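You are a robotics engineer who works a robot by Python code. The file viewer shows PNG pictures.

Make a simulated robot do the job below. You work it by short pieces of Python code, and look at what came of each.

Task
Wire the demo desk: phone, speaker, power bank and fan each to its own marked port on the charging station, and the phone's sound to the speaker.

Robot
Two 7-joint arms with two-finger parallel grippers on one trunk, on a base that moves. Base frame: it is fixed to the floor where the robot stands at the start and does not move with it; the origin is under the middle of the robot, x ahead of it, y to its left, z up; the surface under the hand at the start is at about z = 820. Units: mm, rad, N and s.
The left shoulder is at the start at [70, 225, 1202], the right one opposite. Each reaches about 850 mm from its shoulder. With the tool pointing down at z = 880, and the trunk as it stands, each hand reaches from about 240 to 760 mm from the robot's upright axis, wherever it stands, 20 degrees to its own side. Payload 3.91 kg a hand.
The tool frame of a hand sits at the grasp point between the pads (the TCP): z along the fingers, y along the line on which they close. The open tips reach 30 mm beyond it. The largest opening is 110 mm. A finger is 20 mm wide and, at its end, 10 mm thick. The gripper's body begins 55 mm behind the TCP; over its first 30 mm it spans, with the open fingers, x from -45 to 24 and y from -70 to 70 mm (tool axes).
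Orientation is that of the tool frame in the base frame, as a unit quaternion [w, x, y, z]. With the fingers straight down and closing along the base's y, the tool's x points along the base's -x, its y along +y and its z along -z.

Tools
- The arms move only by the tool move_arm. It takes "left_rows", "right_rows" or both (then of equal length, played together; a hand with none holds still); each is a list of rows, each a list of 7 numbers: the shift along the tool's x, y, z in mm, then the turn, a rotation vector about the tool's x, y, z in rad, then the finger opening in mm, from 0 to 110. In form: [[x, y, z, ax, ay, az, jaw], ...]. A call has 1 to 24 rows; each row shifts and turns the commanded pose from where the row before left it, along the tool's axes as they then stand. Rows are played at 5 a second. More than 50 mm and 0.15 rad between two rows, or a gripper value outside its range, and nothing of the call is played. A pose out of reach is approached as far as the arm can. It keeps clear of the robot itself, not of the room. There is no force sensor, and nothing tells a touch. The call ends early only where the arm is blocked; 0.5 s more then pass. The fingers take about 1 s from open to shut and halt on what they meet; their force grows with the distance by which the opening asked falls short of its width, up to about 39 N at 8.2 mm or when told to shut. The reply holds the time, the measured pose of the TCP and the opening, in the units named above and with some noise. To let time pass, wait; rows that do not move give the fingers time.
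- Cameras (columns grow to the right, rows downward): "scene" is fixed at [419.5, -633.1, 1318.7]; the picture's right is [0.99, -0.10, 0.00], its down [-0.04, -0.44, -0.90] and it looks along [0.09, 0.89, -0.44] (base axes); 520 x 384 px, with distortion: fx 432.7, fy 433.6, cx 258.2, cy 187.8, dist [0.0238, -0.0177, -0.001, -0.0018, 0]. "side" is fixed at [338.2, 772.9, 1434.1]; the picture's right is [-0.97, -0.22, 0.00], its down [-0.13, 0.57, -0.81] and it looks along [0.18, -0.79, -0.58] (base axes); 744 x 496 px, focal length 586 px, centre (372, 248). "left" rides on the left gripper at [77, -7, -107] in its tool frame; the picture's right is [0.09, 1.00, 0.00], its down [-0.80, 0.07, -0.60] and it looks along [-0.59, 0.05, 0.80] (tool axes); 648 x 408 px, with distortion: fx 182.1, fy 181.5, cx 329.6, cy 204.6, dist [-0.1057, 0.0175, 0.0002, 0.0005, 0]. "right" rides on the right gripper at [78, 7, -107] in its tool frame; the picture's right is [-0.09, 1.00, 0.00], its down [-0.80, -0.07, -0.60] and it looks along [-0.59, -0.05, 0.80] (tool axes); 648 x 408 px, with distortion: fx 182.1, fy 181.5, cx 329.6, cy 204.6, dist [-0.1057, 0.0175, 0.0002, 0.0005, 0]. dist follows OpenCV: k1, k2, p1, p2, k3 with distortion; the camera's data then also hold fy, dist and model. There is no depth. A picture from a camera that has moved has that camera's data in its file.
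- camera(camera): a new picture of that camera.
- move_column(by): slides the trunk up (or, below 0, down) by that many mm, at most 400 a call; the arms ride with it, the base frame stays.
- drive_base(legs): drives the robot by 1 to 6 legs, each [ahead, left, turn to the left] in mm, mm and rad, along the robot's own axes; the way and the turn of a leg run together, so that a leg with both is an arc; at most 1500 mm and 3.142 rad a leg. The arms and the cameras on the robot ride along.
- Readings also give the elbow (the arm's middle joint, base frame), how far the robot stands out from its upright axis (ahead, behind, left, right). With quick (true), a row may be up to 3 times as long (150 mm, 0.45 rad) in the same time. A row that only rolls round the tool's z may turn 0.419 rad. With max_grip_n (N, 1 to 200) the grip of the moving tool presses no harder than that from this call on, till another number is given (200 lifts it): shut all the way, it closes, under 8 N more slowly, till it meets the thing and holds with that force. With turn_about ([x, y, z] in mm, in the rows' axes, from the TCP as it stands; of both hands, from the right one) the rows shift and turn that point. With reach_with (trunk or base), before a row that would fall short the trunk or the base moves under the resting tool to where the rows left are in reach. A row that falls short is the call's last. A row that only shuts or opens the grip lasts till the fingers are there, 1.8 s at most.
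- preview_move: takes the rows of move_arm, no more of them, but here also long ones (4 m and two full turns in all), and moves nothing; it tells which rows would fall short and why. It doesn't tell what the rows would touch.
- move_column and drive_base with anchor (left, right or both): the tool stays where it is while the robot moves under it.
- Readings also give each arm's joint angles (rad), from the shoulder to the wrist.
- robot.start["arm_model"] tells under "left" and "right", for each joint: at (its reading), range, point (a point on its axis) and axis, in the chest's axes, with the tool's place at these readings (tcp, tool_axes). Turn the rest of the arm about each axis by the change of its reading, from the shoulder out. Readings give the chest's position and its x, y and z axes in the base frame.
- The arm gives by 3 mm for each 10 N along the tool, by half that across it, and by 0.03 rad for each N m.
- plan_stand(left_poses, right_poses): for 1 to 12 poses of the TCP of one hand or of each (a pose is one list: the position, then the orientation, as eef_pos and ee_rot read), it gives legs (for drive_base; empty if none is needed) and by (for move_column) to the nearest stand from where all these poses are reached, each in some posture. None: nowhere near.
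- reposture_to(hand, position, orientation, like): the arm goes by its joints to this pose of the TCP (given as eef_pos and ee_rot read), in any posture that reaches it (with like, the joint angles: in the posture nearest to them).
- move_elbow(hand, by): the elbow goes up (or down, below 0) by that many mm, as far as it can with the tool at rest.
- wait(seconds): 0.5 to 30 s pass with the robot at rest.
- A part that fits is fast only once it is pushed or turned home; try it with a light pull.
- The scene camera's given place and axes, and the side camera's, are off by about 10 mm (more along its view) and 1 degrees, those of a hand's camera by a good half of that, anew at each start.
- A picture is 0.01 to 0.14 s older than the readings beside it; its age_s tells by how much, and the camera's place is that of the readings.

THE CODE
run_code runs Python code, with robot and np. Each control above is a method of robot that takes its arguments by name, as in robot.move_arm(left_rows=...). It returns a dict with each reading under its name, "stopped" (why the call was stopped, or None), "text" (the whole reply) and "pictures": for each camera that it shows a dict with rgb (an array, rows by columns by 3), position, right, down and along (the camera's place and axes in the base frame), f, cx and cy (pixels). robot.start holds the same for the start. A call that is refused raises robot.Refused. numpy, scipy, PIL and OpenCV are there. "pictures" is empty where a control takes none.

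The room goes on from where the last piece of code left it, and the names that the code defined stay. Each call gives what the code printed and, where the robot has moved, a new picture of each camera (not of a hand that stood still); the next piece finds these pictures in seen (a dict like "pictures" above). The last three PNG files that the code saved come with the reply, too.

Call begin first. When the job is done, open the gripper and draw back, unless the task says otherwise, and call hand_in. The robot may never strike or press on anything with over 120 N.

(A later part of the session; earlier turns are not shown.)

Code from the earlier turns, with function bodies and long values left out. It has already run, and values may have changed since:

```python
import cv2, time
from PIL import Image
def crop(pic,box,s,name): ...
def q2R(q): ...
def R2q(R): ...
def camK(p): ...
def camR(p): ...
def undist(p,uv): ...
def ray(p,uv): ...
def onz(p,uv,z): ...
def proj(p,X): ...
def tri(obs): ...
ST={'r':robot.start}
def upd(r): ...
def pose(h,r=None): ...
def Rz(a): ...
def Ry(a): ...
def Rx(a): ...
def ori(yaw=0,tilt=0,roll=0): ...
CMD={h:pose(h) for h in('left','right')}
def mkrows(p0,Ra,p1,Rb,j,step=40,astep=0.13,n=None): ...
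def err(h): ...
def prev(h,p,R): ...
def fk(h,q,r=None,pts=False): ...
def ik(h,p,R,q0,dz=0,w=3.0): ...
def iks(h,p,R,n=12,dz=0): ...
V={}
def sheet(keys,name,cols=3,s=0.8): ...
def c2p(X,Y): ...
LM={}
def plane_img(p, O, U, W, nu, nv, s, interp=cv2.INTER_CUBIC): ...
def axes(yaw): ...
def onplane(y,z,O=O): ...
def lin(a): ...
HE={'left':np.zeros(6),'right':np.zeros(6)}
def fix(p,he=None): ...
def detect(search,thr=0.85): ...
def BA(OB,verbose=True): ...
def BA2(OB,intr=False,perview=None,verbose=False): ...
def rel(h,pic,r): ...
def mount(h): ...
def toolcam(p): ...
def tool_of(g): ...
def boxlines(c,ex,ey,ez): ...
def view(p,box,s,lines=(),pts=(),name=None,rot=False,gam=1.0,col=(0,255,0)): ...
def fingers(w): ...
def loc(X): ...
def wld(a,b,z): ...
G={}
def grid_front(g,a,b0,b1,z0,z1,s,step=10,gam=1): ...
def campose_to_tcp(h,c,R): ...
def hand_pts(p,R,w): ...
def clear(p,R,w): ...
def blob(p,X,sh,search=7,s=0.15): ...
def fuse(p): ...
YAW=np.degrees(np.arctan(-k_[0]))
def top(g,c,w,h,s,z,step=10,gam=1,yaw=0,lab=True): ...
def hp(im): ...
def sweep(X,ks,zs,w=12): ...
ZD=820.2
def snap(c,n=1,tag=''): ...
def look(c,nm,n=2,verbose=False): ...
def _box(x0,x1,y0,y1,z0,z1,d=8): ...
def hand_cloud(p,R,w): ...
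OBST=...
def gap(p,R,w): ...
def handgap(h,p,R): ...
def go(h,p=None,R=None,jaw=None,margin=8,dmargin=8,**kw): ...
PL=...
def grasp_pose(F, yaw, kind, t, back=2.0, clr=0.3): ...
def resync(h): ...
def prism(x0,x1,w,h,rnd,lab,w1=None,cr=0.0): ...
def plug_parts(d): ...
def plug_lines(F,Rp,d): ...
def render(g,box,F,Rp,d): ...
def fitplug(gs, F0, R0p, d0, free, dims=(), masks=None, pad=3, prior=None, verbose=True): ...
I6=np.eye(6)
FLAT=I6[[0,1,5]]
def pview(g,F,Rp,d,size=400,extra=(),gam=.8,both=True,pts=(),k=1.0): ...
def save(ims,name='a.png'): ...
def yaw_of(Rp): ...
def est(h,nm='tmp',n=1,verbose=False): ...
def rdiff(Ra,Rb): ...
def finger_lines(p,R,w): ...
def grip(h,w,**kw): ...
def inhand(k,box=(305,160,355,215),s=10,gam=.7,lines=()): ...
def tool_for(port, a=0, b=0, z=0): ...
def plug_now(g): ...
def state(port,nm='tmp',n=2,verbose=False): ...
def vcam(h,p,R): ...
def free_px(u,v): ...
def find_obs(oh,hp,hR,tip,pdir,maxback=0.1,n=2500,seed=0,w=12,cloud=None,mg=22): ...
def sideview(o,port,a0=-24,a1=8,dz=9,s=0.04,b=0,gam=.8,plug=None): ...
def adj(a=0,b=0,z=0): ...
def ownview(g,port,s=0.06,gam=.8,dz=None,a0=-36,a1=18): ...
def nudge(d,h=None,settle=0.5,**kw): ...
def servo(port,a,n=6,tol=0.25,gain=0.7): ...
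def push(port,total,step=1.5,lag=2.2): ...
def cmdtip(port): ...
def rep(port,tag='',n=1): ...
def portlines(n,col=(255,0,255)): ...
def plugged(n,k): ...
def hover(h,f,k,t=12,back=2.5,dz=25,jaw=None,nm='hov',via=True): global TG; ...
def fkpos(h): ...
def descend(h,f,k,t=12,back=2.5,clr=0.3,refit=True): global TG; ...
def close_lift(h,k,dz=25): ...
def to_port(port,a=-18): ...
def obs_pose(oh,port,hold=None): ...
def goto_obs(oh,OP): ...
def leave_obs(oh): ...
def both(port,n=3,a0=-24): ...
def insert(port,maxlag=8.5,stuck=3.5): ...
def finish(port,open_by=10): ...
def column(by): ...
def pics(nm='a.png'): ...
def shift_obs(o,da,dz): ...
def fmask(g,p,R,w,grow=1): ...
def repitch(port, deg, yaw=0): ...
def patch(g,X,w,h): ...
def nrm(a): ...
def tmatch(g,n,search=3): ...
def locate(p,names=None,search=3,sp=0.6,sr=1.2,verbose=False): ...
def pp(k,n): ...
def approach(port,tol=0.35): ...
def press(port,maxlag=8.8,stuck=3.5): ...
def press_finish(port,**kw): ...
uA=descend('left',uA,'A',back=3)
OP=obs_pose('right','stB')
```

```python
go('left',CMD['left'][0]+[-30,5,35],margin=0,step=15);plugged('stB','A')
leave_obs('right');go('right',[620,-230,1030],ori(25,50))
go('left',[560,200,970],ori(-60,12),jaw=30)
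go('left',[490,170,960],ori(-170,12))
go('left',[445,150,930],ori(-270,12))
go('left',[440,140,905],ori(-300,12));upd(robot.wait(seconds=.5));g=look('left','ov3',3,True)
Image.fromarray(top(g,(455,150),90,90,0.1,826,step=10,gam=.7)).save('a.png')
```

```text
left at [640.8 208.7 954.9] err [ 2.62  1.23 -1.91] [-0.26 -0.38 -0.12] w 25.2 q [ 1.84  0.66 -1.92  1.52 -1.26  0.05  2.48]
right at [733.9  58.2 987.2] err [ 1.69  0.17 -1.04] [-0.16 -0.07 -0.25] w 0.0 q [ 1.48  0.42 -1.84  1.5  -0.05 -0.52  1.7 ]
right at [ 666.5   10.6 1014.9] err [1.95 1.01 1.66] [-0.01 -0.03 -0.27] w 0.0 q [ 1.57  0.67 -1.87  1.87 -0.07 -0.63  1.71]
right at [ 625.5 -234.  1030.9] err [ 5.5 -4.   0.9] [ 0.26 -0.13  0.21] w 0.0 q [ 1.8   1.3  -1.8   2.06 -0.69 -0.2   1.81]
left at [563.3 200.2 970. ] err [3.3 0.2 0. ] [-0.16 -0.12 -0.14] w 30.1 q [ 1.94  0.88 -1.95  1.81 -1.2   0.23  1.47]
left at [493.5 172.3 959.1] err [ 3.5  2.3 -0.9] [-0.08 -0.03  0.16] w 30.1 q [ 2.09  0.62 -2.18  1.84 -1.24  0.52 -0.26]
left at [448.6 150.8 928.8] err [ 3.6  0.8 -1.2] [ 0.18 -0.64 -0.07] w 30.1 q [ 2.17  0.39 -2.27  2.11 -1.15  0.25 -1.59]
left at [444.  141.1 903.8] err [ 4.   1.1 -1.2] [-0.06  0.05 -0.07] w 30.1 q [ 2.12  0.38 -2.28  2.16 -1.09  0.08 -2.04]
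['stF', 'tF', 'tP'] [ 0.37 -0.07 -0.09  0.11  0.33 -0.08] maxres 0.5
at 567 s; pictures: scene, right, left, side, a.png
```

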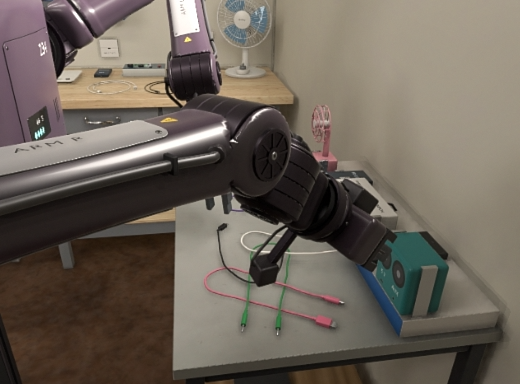

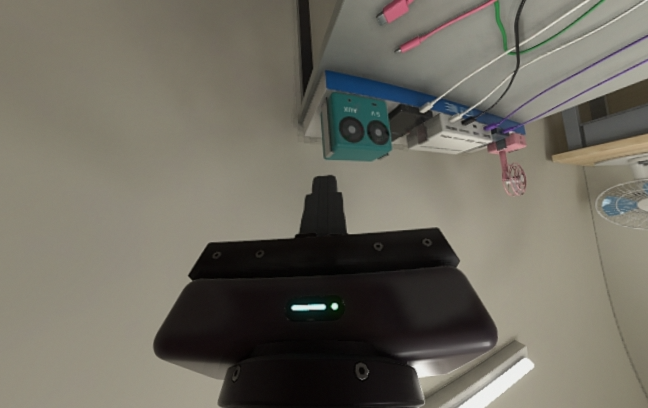

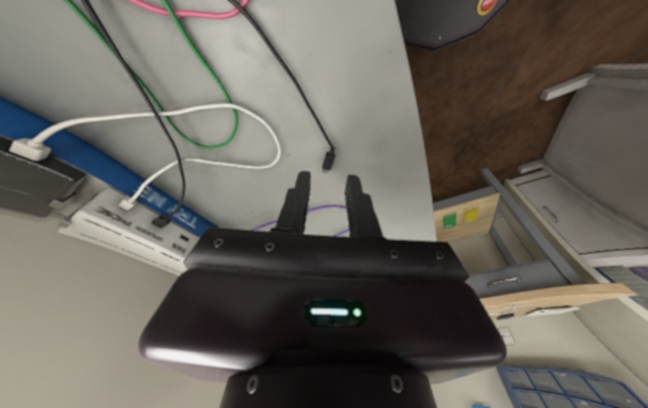

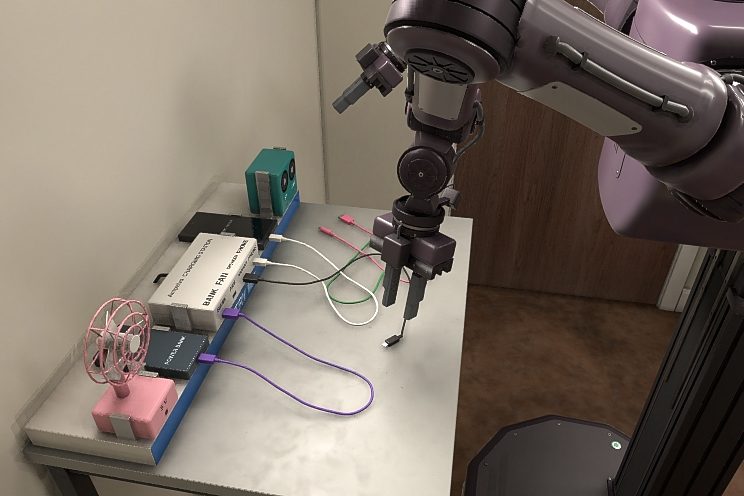

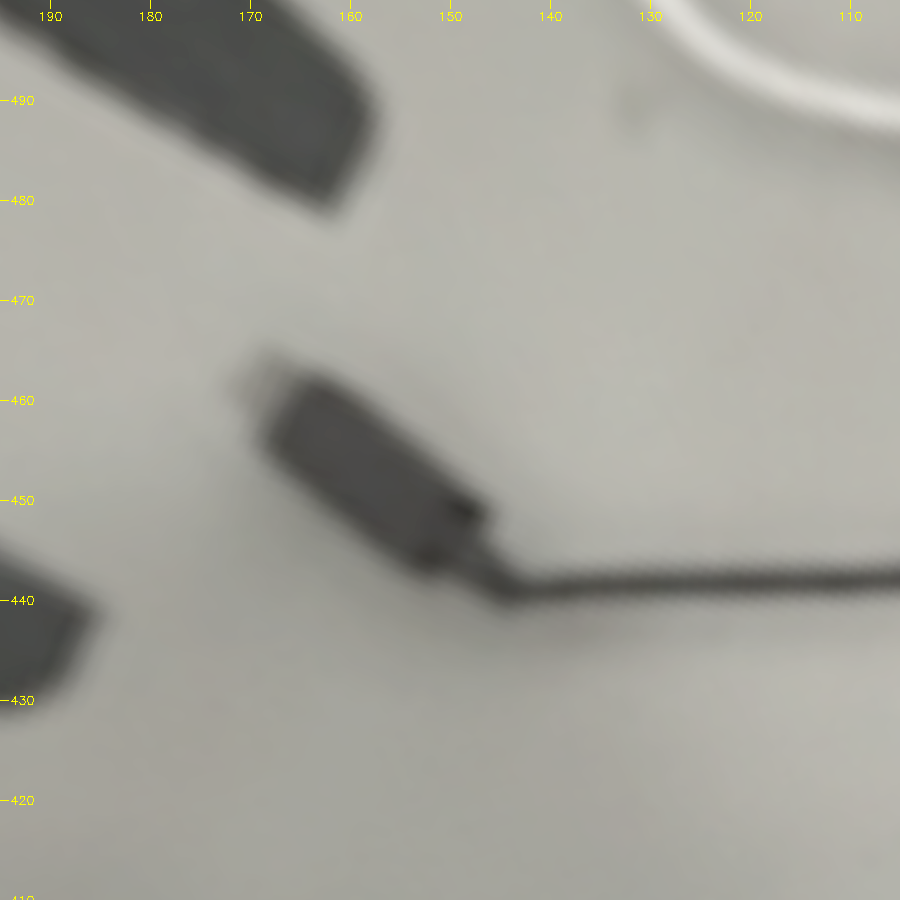

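```python
import inspect
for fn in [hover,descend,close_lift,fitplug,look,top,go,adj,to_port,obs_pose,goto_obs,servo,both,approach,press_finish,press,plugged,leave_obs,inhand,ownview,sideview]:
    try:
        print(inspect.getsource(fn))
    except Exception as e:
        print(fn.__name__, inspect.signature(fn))
print(PL)
print(CMD)
```

```text
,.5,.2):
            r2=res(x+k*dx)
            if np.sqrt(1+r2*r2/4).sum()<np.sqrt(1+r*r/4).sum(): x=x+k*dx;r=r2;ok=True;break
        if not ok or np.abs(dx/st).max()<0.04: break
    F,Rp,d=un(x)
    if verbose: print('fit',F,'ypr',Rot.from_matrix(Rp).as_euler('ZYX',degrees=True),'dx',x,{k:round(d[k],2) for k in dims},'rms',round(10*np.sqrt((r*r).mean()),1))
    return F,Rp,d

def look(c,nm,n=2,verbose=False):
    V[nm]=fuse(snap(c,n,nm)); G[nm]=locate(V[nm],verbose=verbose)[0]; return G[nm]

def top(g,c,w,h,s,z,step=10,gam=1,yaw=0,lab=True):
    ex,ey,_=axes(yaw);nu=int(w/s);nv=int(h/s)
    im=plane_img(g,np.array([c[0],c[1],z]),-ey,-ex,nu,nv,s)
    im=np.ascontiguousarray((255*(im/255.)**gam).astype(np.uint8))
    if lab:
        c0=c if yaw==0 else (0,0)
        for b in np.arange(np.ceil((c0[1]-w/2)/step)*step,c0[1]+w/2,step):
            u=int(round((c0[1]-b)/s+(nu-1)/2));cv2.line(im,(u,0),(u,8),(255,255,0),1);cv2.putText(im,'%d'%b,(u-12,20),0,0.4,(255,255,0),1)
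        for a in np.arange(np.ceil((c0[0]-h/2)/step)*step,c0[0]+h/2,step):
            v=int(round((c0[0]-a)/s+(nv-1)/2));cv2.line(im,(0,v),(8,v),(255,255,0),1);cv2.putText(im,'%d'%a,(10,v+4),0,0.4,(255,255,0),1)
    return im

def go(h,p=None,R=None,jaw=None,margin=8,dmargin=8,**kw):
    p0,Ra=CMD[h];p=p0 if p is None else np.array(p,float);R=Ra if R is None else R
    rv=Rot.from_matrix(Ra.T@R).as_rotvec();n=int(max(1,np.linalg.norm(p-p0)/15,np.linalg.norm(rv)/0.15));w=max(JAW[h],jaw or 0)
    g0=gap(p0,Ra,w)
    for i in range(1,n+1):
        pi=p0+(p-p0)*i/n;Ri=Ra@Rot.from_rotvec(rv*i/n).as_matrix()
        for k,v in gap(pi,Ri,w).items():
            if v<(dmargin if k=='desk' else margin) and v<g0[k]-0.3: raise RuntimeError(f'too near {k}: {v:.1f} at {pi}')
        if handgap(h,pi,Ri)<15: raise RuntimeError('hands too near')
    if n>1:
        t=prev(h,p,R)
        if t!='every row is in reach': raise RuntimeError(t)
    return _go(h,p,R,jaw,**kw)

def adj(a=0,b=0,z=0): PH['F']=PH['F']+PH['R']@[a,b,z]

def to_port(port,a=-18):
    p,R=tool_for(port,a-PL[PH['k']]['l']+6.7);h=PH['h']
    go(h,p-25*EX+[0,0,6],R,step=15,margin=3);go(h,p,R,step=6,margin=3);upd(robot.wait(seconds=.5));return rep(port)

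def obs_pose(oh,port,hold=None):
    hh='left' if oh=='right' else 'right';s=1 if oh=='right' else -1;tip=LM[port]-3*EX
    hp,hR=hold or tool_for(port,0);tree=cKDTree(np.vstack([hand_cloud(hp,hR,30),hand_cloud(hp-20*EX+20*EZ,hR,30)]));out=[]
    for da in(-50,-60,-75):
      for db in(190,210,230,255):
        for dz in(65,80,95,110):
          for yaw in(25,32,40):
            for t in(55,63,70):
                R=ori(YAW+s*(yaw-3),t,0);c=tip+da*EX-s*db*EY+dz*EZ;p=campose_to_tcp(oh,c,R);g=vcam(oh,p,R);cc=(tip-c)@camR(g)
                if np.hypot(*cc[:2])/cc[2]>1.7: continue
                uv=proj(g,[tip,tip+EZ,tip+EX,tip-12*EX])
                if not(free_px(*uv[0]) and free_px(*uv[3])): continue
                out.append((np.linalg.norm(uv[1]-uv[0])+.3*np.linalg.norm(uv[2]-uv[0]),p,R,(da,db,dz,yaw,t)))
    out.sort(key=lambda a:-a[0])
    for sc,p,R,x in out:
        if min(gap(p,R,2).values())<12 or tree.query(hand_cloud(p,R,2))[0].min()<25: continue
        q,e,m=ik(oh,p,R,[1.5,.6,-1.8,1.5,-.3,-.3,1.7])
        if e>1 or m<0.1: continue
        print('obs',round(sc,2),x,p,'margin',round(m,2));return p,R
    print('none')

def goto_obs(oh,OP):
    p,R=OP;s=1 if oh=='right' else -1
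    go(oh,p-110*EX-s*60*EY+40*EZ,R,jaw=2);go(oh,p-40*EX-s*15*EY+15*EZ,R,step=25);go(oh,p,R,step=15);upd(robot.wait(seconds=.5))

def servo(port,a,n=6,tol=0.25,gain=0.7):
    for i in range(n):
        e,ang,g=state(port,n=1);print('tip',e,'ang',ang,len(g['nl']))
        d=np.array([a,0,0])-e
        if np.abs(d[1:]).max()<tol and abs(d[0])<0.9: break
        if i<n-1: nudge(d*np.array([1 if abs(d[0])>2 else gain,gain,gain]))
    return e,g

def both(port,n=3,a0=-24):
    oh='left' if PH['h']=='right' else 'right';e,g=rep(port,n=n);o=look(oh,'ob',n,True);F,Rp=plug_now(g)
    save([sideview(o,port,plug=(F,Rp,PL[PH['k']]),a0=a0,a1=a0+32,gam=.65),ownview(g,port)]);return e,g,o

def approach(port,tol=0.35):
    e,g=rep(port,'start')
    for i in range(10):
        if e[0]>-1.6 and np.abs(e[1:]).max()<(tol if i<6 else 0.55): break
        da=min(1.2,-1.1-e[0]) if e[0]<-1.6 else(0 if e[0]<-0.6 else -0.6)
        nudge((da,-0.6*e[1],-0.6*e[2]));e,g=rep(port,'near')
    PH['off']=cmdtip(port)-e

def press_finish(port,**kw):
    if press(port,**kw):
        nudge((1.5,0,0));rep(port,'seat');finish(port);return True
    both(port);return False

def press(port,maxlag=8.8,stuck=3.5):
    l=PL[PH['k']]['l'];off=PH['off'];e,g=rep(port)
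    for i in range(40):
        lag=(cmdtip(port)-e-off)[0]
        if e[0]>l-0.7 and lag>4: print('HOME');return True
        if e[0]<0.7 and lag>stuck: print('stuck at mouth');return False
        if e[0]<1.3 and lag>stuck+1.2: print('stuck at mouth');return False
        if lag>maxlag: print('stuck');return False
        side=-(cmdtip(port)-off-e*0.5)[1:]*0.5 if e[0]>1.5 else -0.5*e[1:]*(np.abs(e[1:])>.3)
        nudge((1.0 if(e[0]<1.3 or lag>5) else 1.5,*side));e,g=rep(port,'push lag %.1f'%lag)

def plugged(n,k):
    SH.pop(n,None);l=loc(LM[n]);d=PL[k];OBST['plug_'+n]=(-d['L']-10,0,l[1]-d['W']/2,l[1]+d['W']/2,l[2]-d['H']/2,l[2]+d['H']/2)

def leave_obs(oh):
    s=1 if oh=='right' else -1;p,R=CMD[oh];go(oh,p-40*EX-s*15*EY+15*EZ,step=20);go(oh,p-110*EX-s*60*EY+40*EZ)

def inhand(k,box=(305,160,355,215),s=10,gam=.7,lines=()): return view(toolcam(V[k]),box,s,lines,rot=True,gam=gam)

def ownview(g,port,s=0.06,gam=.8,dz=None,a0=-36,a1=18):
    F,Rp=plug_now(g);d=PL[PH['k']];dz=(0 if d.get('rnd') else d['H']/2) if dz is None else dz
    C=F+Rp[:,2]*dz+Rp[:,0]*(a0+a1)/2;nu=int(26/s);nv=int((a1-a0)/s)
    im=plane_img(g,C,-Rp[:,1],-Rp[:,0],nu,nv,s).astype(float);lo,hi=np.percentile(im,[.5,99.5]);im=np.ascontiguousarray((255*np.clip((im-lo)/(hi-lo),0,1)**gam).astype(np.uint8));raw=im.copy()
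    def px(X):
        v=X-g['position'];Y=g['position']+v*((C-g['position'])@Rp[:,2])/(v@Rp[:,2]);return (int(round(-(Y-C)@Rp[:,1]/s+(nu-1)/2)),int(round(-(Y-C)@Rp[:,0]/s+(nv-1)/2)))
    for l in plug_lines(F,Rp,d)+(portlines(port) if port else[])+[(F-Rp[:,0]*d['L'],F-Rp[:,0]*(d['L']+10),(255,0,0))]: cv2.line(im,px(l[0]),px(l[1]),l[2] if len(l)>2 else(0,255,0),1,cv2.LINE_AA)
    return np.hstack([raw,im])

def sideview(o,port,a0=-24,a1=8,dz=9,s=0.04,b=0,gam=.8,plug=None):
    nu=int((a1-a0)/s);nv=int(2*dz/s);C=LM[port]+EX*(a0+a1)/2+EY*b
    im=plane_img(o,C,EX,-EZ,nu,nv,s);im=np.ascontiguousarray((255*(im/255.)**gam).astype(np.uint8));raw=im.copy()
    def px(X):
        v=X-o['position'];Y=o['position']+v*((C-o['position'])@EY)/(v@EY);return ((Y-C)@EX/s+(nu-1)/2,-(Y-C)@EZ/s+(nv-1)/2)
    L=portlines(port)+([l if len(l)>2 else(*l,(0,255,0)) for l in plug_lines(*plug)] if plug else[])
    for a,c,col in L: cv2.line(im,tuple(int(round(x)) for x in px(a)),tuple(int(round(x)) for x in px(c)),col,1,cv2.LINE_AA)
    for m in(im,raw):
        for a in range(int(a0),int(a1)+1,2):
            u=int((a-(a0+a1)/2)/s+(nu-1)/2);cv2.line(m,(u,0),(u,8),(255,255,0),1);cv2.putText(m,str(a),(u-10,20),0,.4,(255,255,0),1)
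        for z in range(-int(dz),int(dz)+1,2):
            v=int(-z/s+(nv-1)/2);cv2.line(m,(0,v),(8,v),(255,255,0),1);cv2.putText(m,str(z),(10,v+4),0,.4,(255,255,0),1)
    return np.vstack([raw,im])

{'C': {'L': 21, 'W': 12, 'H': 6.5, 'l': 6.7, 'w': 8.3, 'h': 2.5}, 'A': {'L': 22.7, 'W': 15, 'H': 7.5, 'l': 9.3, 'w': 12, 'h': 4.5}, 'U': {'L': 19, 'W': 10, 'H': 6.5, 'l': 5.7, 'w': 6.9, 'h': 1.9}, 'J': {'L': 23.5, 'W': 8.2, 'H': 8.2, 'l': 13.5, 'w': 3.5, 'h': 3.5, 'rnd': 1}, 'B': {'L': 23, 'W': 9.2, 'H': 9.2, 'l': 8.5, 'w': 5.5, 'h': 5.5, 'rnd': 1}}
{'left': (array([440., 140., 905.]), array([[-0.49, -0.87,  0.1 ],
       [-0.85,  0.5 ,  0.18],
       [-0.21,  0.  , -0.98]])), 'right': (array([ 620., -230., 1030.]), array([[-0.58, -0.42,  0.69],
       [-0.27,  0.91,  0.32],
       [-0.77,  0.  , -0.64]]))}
at 567 s; pictures: none, as the robot has not moved
```

```python
g=look('left','mu0',3)
print(g['position'])
im=top(g,(452,157),60,60,0.08,ZD+5,gam=.6)
sc=robot.camera(camera='scene')['pictures']['scene']['rgb'];sd=robot.camera(camera='side')['pictures']['side']['rgb']
save([im,cv2.resize(sd,None,fx=1.6,fy=1.6,interpolation=cv2.INTER_CUBIC),cv2.resize(np.asarray(V['mu0']['rgb']).astype(np.uint8),None,fx=1200/V['mu0']['rgb'].shape[1],fy=1200/V['mu0']['rgb'].shape[1],interpolation=cv2.INTER_CUBIC)])
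```

```text
[397.61  49.55 996.04]
Traceback (most recent call last):
  File "code86", line 5, in <module>
    save([im,cv2.resize(sd,None,fx=1.6,fy=1.6,interpolation=cv2.INTER_CUBIC),cv2.resize(np.asarray(V['mu0']['rgb']).astype(np.uint8),None,fx=1200/V['mu0']['rgb'].shape[1],fy=1200/V['mu0']['rgb'].shape[1],interpolation=cv2.INTER_CUBIC)])
    ~~~~^^^^^^^^^^^^^^^^^^^^^^^^^^^^^^^^^^^^^^^^^^^^^^^^^^^^^^^^^^^^^^^^^^^^^^^^^^^^^^^^^^^^^^^^^^^^^^^^^^^^^^^^^^^^^^^^^^^^^^^^^^^^^^^^^^^^^^^^^^^^^^^^^^^^^^^^^^^^^^^^^^^^^^^^^^^^^^^^^^^^^^^^^^^^^^^^^^^^^^^^^^^^^^^^^^^^^^^^^^^^^^^^^^^^
  File "code28", line 73, in save
    def save(ims,name='a.png'): Image.fromarray(np.hstack(ims)).save(name)
                                                ~~~~~~~~~^^^^^
ValueError: all the input array dimensions except for the concatenation axis must match exactly, but along dimension 0, the array at index 0 has size 750 and the array at index 1 has size 794
at 567 s; pictures: none, as the robot has not moved
```

```python
def save(ims,name='a.png'):
    H=max(i.shape[0] for i in ims)
    Image.fromarray(np.hstack([np.pad(np.asarray(i).astype(np.uint8),((0,H-i.shape[0]),(0,0),(0,0))) for i in ims])).save(name)
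save([im],'a.png');save([cv2.resize(sd,None,fx=1.6,fy=1.6,interpolation=cv2.INTER_CUBIC)],'b.png')
save([cv2.resize(np.asarray(V['mu0']['rgb']).astype(np.uint8),None,fx=1200/V['mu0']['rgb'].shape[1],fy=1200/V['mu0']['rgb'].shape[1],interpolation=cv2.INTER_CUBIC)],'c.png')
```

```text
at 567 s; pictures: a.png, b.png, c.png
```

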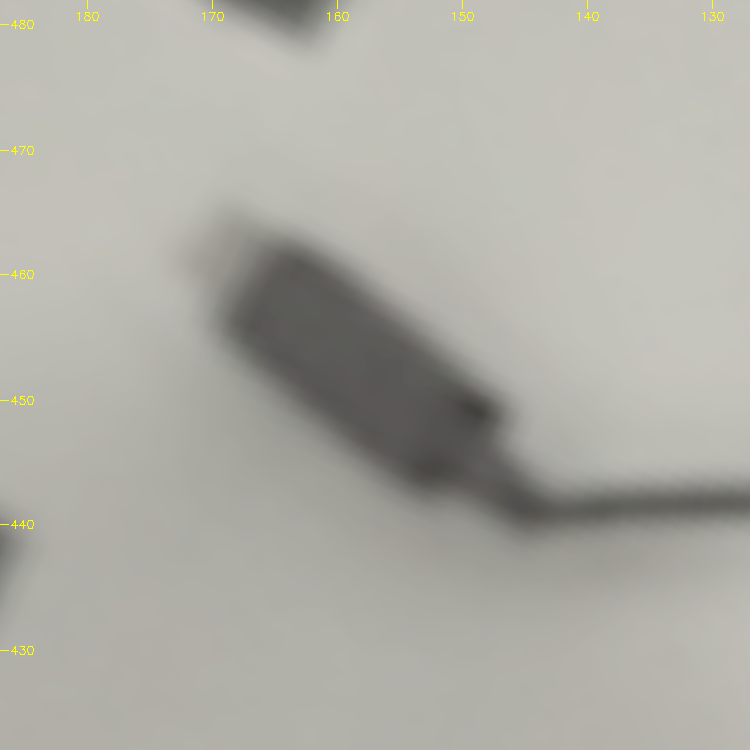

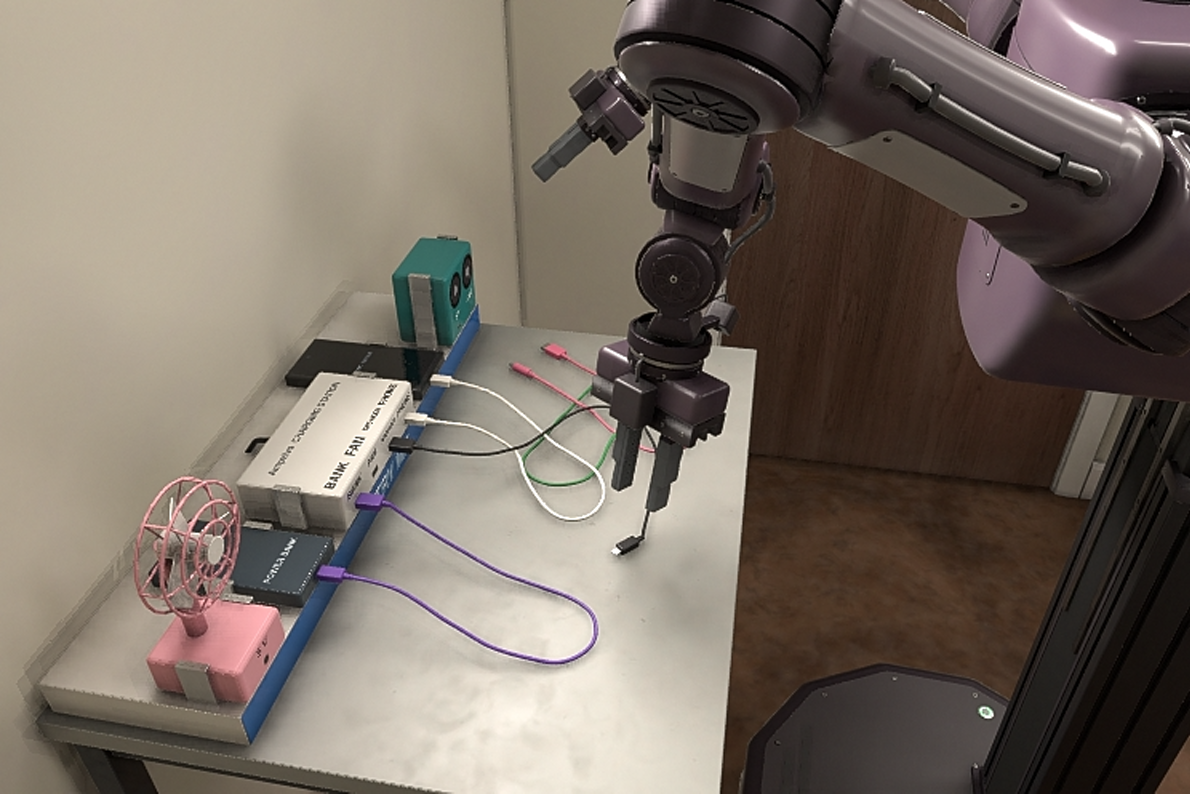

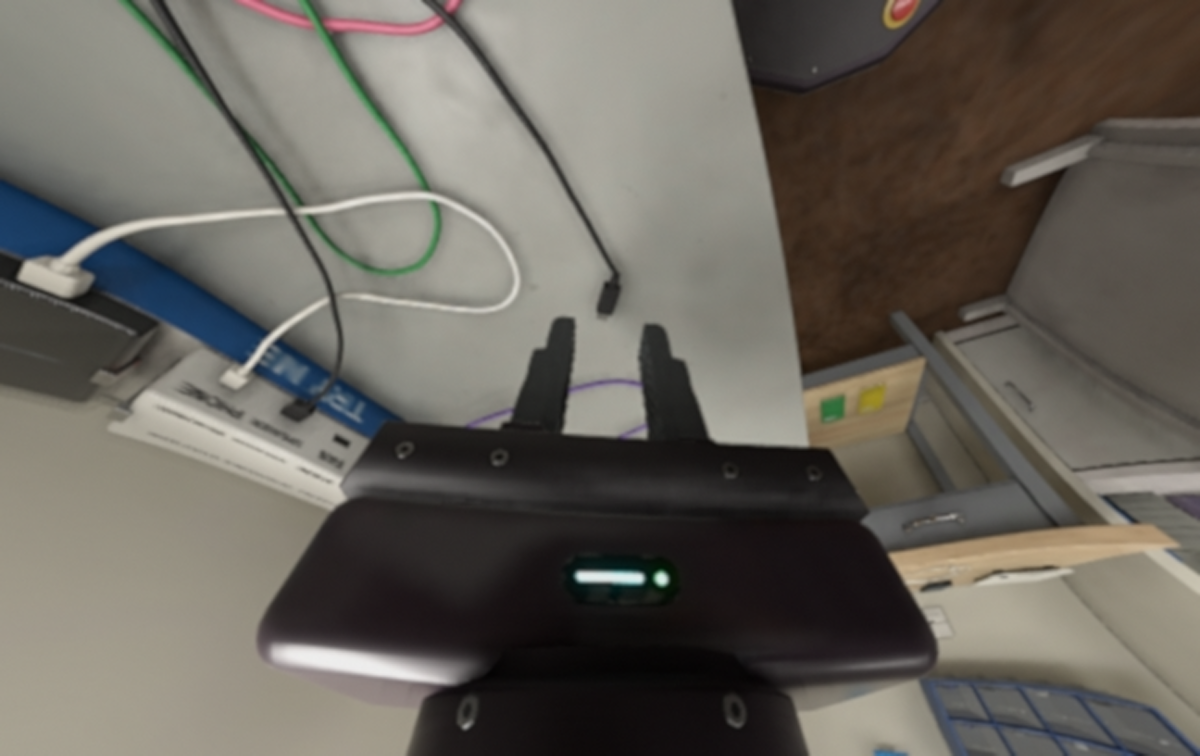

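```python
F0=np.array([459.5,166,ZD+3.25])
f=fitplug([g],F0,Rz(52),PL['U'],FLAT,prior=[3,3,5])
f1=fitplug([g],f[0],f[1],PL['U'],FLAT,dims=('W','L'),prior=[3,3,5,3,3])
d2=dict(PL['U']);d2.update(W=6.5,H=10,w=1.9,h=6.9)
f2=fitplug([g],F0+[0,0,1.75],Rz(52),d2,FLAT,prior=[3,3,5])
f3=fitplug([g,G['ov3']],f[0],f[1],PL['U'],I6,prior=[3,3,3,30,10,5])
sdg=robot.camera(camera='side')['pictures']['side']
crop=sdg['rgb'][320:360,372:416]
save([pview(g,*f,size=400,gam=.6),pview(g,*f2,size=400,gam=.6)],'a.png');save([cv2.resize(crop,None,fx=16,fy=16,interpolation=cv2.INTER_CUBIC)],'b.png')
```

```text
fit [458.98 166.15 823.45] ypr [49.28  0.    0.  ] dx [-0.2   0.5  -2.72] {} rms 4.5
fit [458.98 166.29 823.45] ypr [49.47  0.    0.  ] dx [0.1  0.09 0.19 0.2  0.09] {'W': np.float64(10.2), 'L': np.float64(19.09)} rms 4.3
fit [459.49 164.21 825.2 ] ypr [45.56  0.    0.  ] dx [-1.41 -1.09 -6.44] {} rms 11.4
fit [458.94 166.07 824.23] ypr [49.03 -2.99 -7.16] dx [-0.09 -0.02  0.78 -7.16 -2.97 -0.43] {} rms 4.1
at 567 s; pictures: a.png, b.png
```

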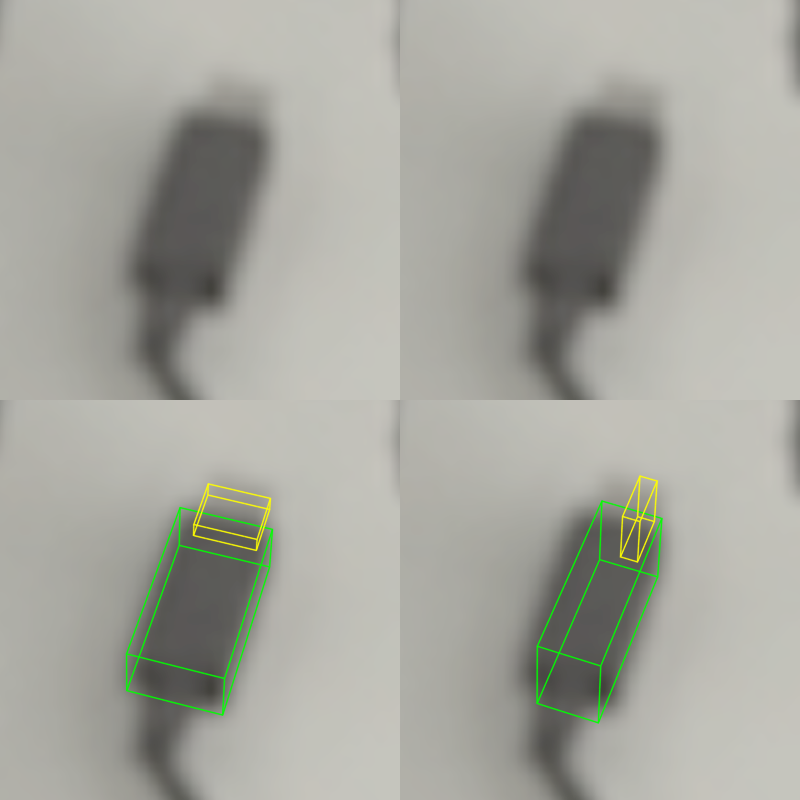

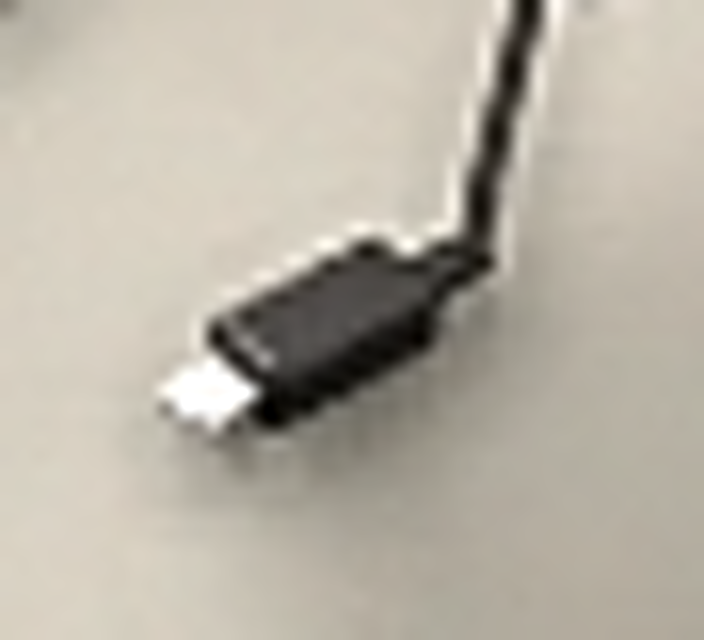

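```python
p,R,g=hover('left',f,'U',t=12,back=3,via=False)
f=fitplug([g],f[0],f[1],PL['U'],FLAT,prior=[3,3,5])
f=descend('left',f,'U',t=12,back=3)
print(ST['r']['left_joints'] if 'left_joints' in ST['r'] else list(ST['r'].keys()))
```

```text
left at [449.8 152.2 875. ] err [ 3.23  0.46 -1.92] [ 0.12 -0.21  0.29] w 30.1 q [ 2.    0.45 -2.28  2.14 -1.1  -0.07 -2.28]
pose err [ 3.42  1.29 -1.56] [ 0.1  -0.19  0.22] ['tP']
fit [459.95 166.33 823.45] ypr [49.2  0.   0. ] dx [ 0.77 -0.62 -0.08] {} rms 6.9
12 tool-target [ 2.21  1.95 10.6 ] ang [ 0.12 -0.16 -0.15] plug shift [-0.68  0.55  0.  ] -0.1 1
4 tool-target [ 1.86 -1.    4.18] ang [ 0.12 -0.15  0.01] plug shift [ 0.23 -0.52  0.  ] 2.7 1
0 tool-target [ 0.36  0.05 -0.55] ang [ 0.02 -0.15 -0.02] plug shift [-0.23 -0.28  0.  ] 2.7 1
in hand [-12.36   0.    31.21] lateral 0.02417941549902955
['stopped', 'text', 't', 'left_eef_pos', 'left_ee_rot', 'left_width', 'left_joint angles', 'left_elbow', 'right_eef_pos', 'right_ee_rot', 'right_width', 'right_joint angles', 'right_elbow', 'trunk travel left (down, up)', 'robot x, y, heading', 'stands out', 'chest position', 'chest axes', 'pictures']
at 573 s; pictures: scene, left, side, a.png
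```

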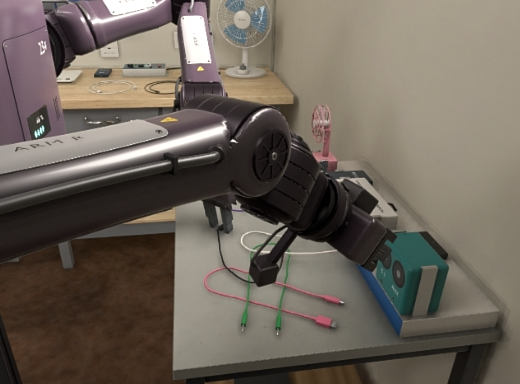

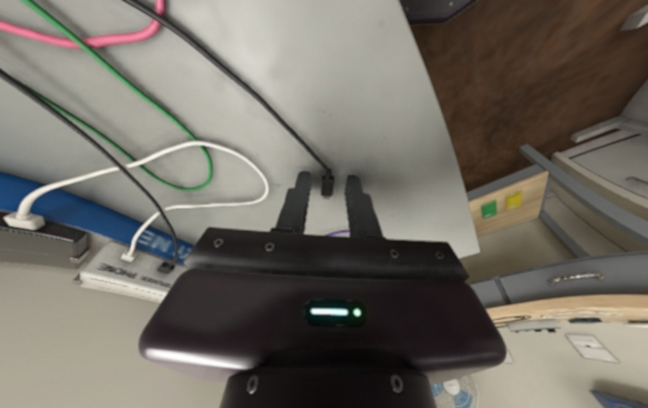

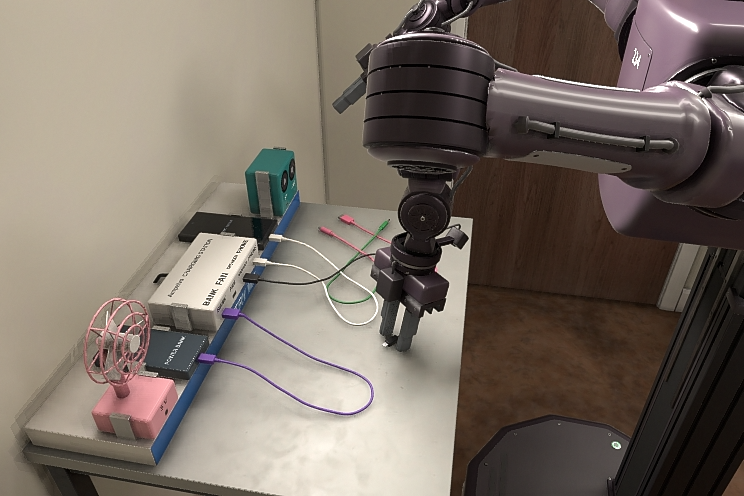

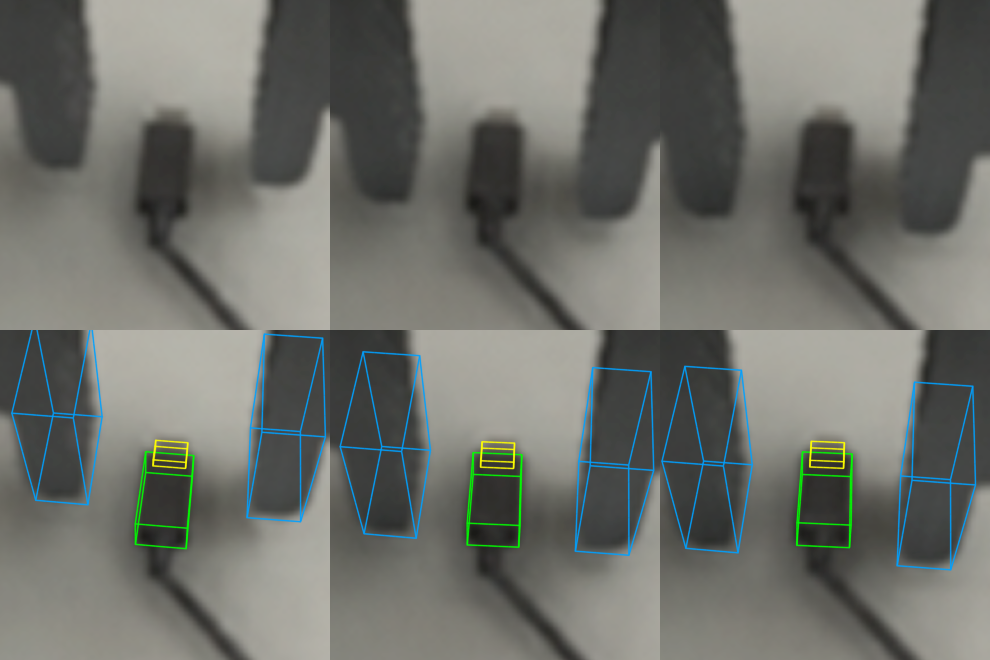

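```python
close_lift('left','U');print(ST['r']['left_width'])
```

```text
width 13.9 None
width 9.9 None
left at [446.4 150.  877.1] err [ 2.92 -0.35 -1.14] [ 0.11 -0.07  0.05] w 9.9 q [ 1.93  0.5  -2.19  2.14 -1.19 -0.1  -2.3 ]
9.9
at 577 s; pictures: scene, left, side, b.png
```

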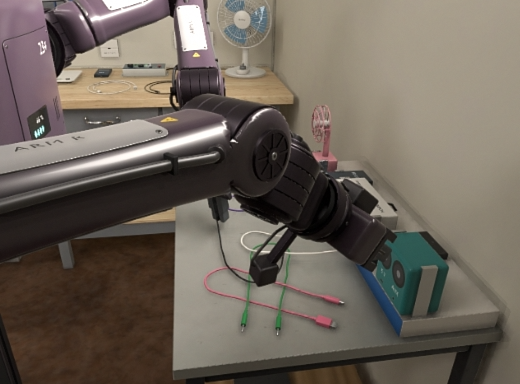

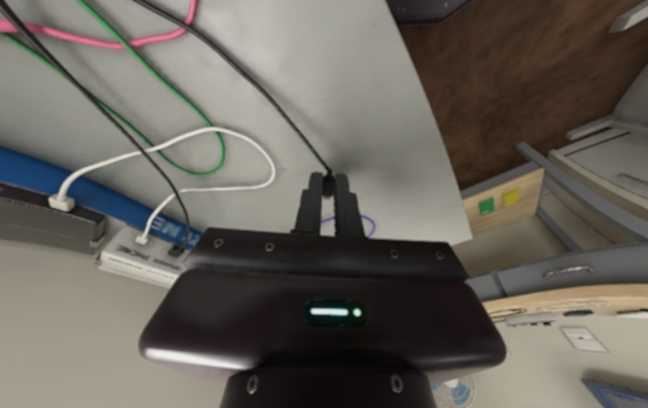

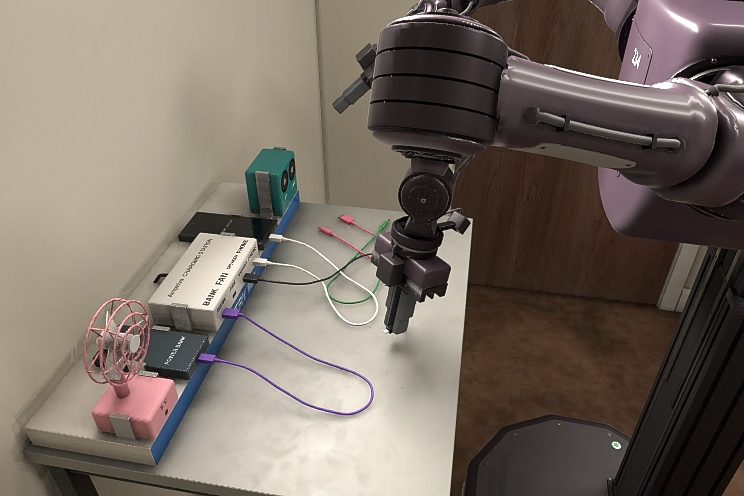

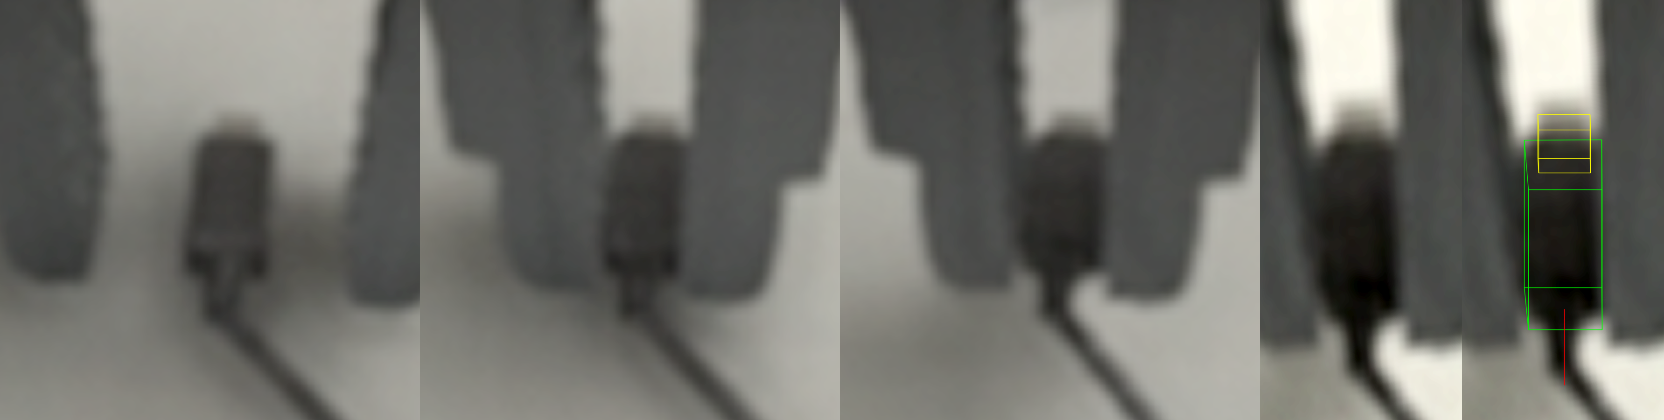

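```python
go('right',[560,-330,1040],ori(25,50))
for p,y in [([420,165,920],-270),([365,140,960],-215),([355,60,990],-165)]:
    go('left',p,ori(y,12),step=25)
upd(robot.wait(seconds=.5))
```

```text
right at [ 563.1 -331.5 1040.5] err [ 3.1 -1.5  0.5] [ 0.18 -0.04  0.07] w 0.0 q [ 1.86  1.69 -1.79  2.15 -0.77 -0.01  1.59]
left at [422.7 166.7 920.1] err [2.7 1.7 0.1] [-0.07 -0.09  0.07] w 9.7 q [ 2.05  0.53 -2.16  2.19 -1.28  0.15 -1.6 ]
left at [366.9 141.6 960.1] err [1.9 1.6 0.1] [-0.22 -0.13 -0.11] w 10.0 q [ 2.13  0.59 -2.07  2.3  -1.25  0.41 -0.57]
left at [358.2  62.2 988.7] err [ 3.2  2.2 -1.3] [-0.22 -0.33  0.05] w 10.0 q [ 2.06  0.53 -1.85  2.26 -1.19  0.48  0.43]
at 585 s; pictures: scene, right, left, side
```

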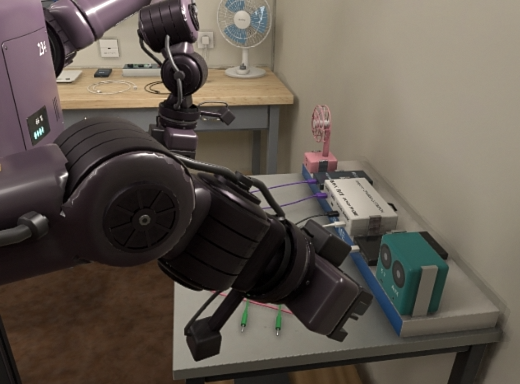

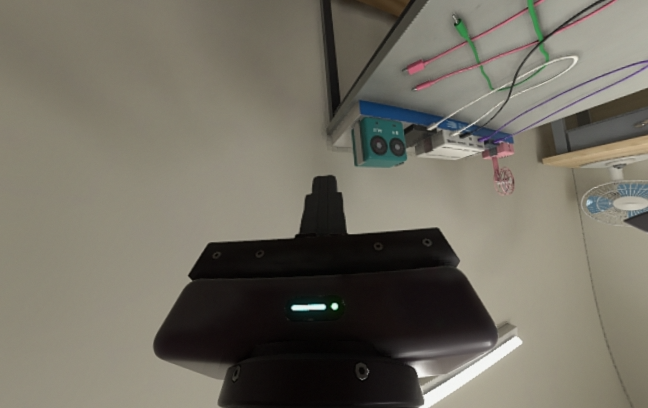

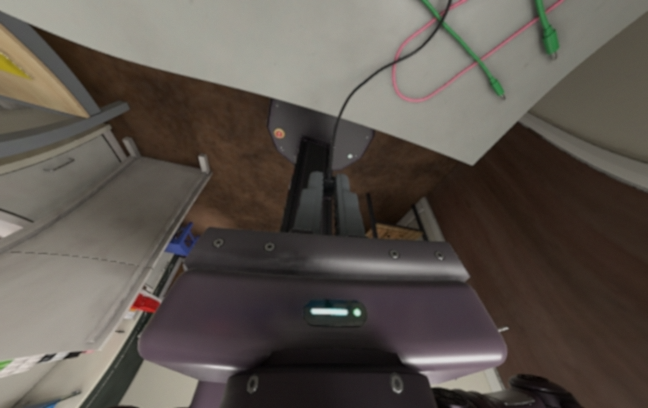

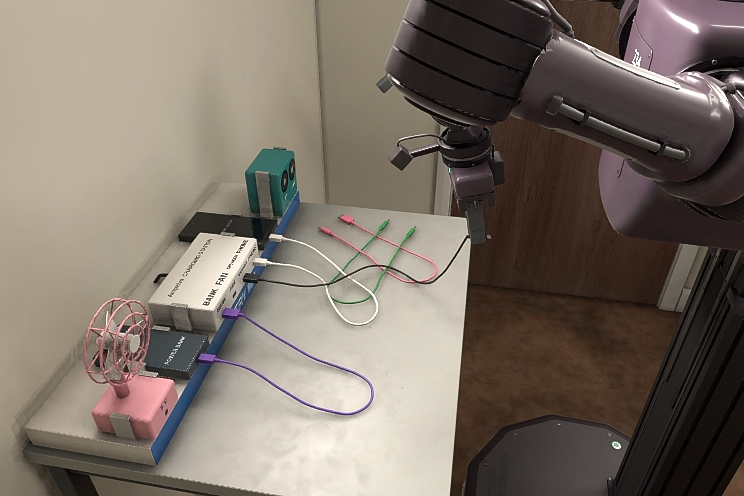

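```python
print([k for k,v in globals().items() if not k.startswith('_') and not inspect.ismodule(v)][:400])
print({k:np.round(v,1) for k,v in LM.items()}); print(OBST)
```

```text
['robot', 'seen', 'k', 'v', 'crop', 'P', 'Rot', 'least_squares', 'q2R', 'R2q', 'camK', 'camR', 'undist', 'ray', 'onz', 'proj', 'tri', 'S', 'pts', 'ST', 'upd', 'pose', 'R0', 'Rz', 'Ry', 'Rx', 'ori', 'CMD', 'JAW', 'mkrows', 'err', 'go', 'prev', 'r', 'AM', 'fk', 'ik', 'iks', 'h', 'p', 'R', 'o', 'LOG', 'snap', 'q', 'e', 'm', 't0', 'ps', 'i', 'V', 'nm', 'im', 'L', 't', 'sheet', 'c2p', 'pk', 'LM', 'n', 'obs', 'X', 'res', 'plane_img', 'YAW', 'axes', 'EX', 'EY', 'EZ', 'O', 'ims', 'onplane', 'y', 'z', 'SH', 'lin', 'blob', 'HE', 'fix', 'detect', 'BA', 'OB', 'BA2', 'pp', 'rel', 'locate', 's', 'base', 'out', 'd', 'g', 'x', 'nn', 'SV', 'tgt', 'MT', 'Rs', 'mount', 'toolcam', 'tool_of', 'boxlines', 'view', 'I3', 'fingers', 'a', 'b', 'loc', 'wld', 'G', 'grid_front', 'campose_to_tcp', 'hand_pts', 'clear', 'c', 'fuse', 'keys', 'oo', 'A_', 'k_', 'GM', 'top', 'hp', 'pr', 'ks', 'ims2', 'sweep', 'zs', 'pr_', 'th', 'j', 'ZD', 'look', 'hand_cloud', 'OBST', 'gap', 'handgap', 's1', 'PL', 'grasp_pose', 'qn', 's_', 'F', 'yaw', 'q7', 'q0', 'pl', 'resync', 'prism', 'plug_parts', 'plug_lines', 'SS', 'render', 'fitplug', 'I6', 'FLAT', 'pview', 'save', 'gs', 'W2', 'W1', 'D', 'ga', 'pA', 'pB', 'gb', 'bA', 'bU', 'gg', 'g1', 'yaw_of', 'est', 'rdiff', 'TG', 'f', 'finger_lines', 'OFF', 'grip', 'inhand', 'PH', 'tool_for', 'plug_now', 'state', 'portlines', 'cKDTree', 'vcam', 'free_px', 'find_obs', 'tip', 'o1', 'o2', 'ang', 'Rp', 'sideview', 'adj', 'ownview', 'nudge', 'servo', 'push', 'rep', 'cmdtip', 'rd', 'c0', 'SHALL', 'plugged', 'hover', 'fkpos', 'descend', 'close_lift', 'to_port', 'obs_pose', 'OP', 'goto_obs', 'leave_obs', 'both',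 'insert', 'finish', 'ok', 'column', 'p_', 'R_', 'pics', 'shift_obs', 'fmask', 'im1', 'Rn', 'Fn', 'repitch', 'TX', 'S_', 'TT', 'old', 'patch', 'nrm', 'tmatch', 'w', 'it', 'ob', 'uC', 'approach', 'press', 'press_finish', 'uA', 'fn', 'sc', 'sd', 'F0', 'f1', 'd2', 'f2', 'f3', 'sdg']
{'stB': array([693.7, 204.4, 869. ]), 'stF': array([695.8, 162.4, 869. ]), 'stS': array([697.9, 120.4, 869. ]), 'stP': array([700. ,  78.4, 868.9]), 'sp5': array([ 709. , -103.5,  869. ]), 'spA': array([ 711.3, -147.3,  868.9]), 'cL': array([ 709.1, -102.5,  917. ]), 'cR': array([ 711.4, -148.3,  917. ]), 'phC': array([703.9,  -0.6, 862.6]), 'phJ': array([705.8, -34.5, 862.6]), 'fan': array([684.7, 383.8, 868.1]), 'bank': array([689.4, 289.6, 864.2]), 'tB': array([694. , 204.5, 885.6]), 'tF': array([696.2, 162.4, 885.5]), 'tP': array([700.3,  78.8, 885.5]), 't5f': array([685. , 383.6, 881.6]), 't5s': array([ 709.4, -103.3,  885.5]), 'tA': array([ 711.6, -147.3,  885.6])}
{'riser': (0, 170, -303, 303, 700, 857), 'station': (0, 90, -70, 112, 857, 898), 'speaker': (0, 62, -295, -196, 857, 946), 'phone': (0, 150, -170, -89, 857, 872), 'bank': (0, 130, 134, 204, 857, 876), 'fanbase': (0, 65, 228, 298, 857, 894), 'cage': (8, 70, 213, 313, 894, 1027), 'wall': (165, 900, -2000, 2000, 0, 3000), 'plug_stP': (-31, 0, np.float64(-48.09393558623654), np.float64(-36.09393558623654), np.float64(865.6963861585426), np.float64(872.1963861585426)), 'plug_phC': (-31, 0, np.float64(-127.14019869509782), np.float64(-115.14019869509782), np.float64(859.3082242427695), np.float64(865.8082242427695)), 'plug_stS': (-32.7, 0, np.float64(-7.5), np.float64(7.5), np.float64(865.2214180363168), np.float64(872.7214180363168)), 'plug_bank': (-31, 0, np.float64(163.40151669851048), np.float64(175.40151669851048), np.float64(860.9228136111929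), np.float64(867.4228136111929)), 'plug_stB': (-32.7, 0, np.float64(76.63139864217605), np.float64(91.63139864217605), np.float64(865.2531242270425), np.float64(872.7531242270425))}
at 585 s; pictures: none, as the robot has not moved
```

```python
def desk(nm='a.png',n=3):
    v=fuse(snap('side',n,'sidev'))
    try: gsd=fix(v)
    except Exception as e: gsd=v
    im=top(gsd,(540,105),660,440,0.55,ZD+2,step=50)
    save([im],nm);return gsd
print(HE.keys())
gsd=desk()
```

```text
dict_keys(['left', 'right'])
at 585 s; pictures: a.png
```

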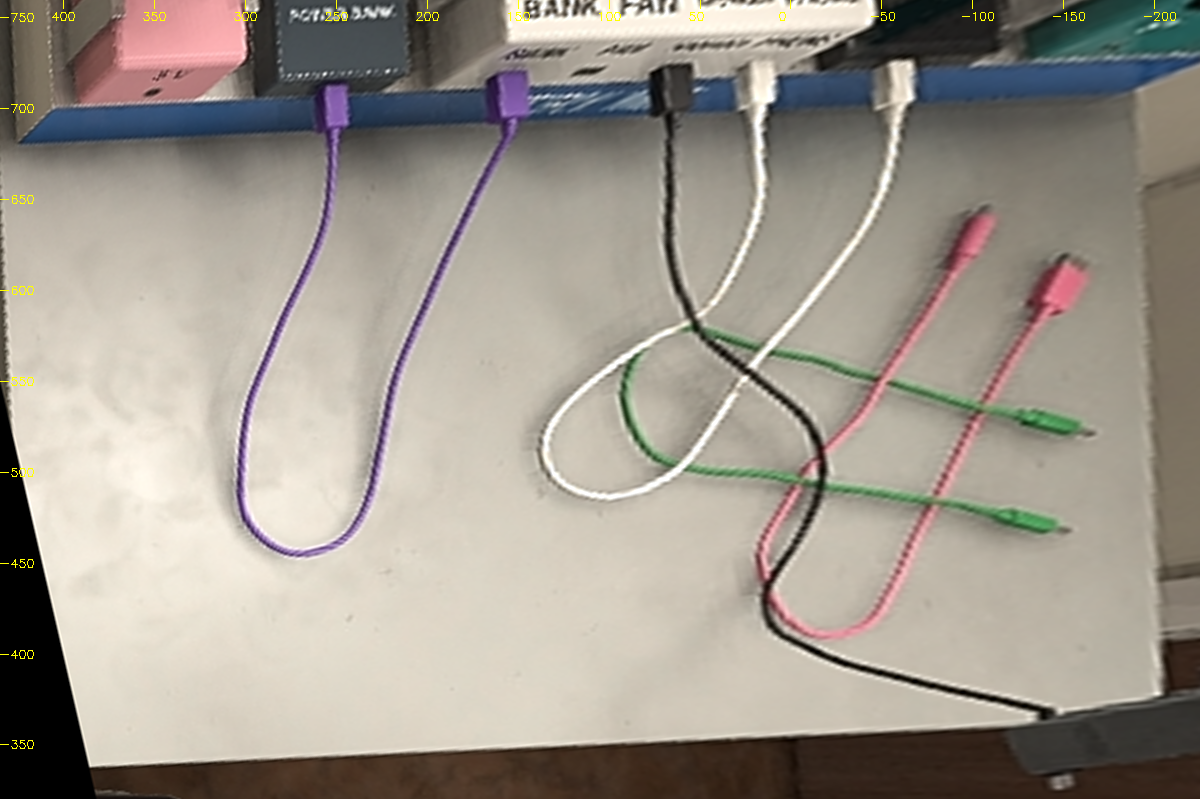

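```python
for p,y in [([350,180,1070],-195),([340,290,1110],-205),([325,150,1090],-185)]:
    go('left',p,ori(y,12),step=25)
upd(robot.wait(seconds=.8));gsd=desk()
```

```text
left at [ 352.1  179.7 1066.9] err [ 2.1 -0.3 -3.1] [-0.23 -0.27 -0.01] w 10.0 q [ 2.57  0.79 -2.12  2.38 -1.32  0.8  -0.39]
Traceback (most recent call last):
  File "code94", line 2, in <module>
    go('left',p,ori(y,12),step=25)
    ~~^^^^^^^^^^^^^^^^^^^^^^^^^^^^
  File "code25", line 33, in go
    if t!='every row is in reach': raise RuntimeError(t)
                                   ^^^^^^^^^^^^^^^^^^^^^
RuntimeError: left hand would fall short: row 7, 8 (row 7: joint 1, 5 at its end (1 is at the shoulder); short by 16.0 mm and 0.017 rad; another posture of the arm reaches the last pose; with reach_with the robot looks for a place from which the rows are in reach)
at 587 s; pictures: scene, left, side
```

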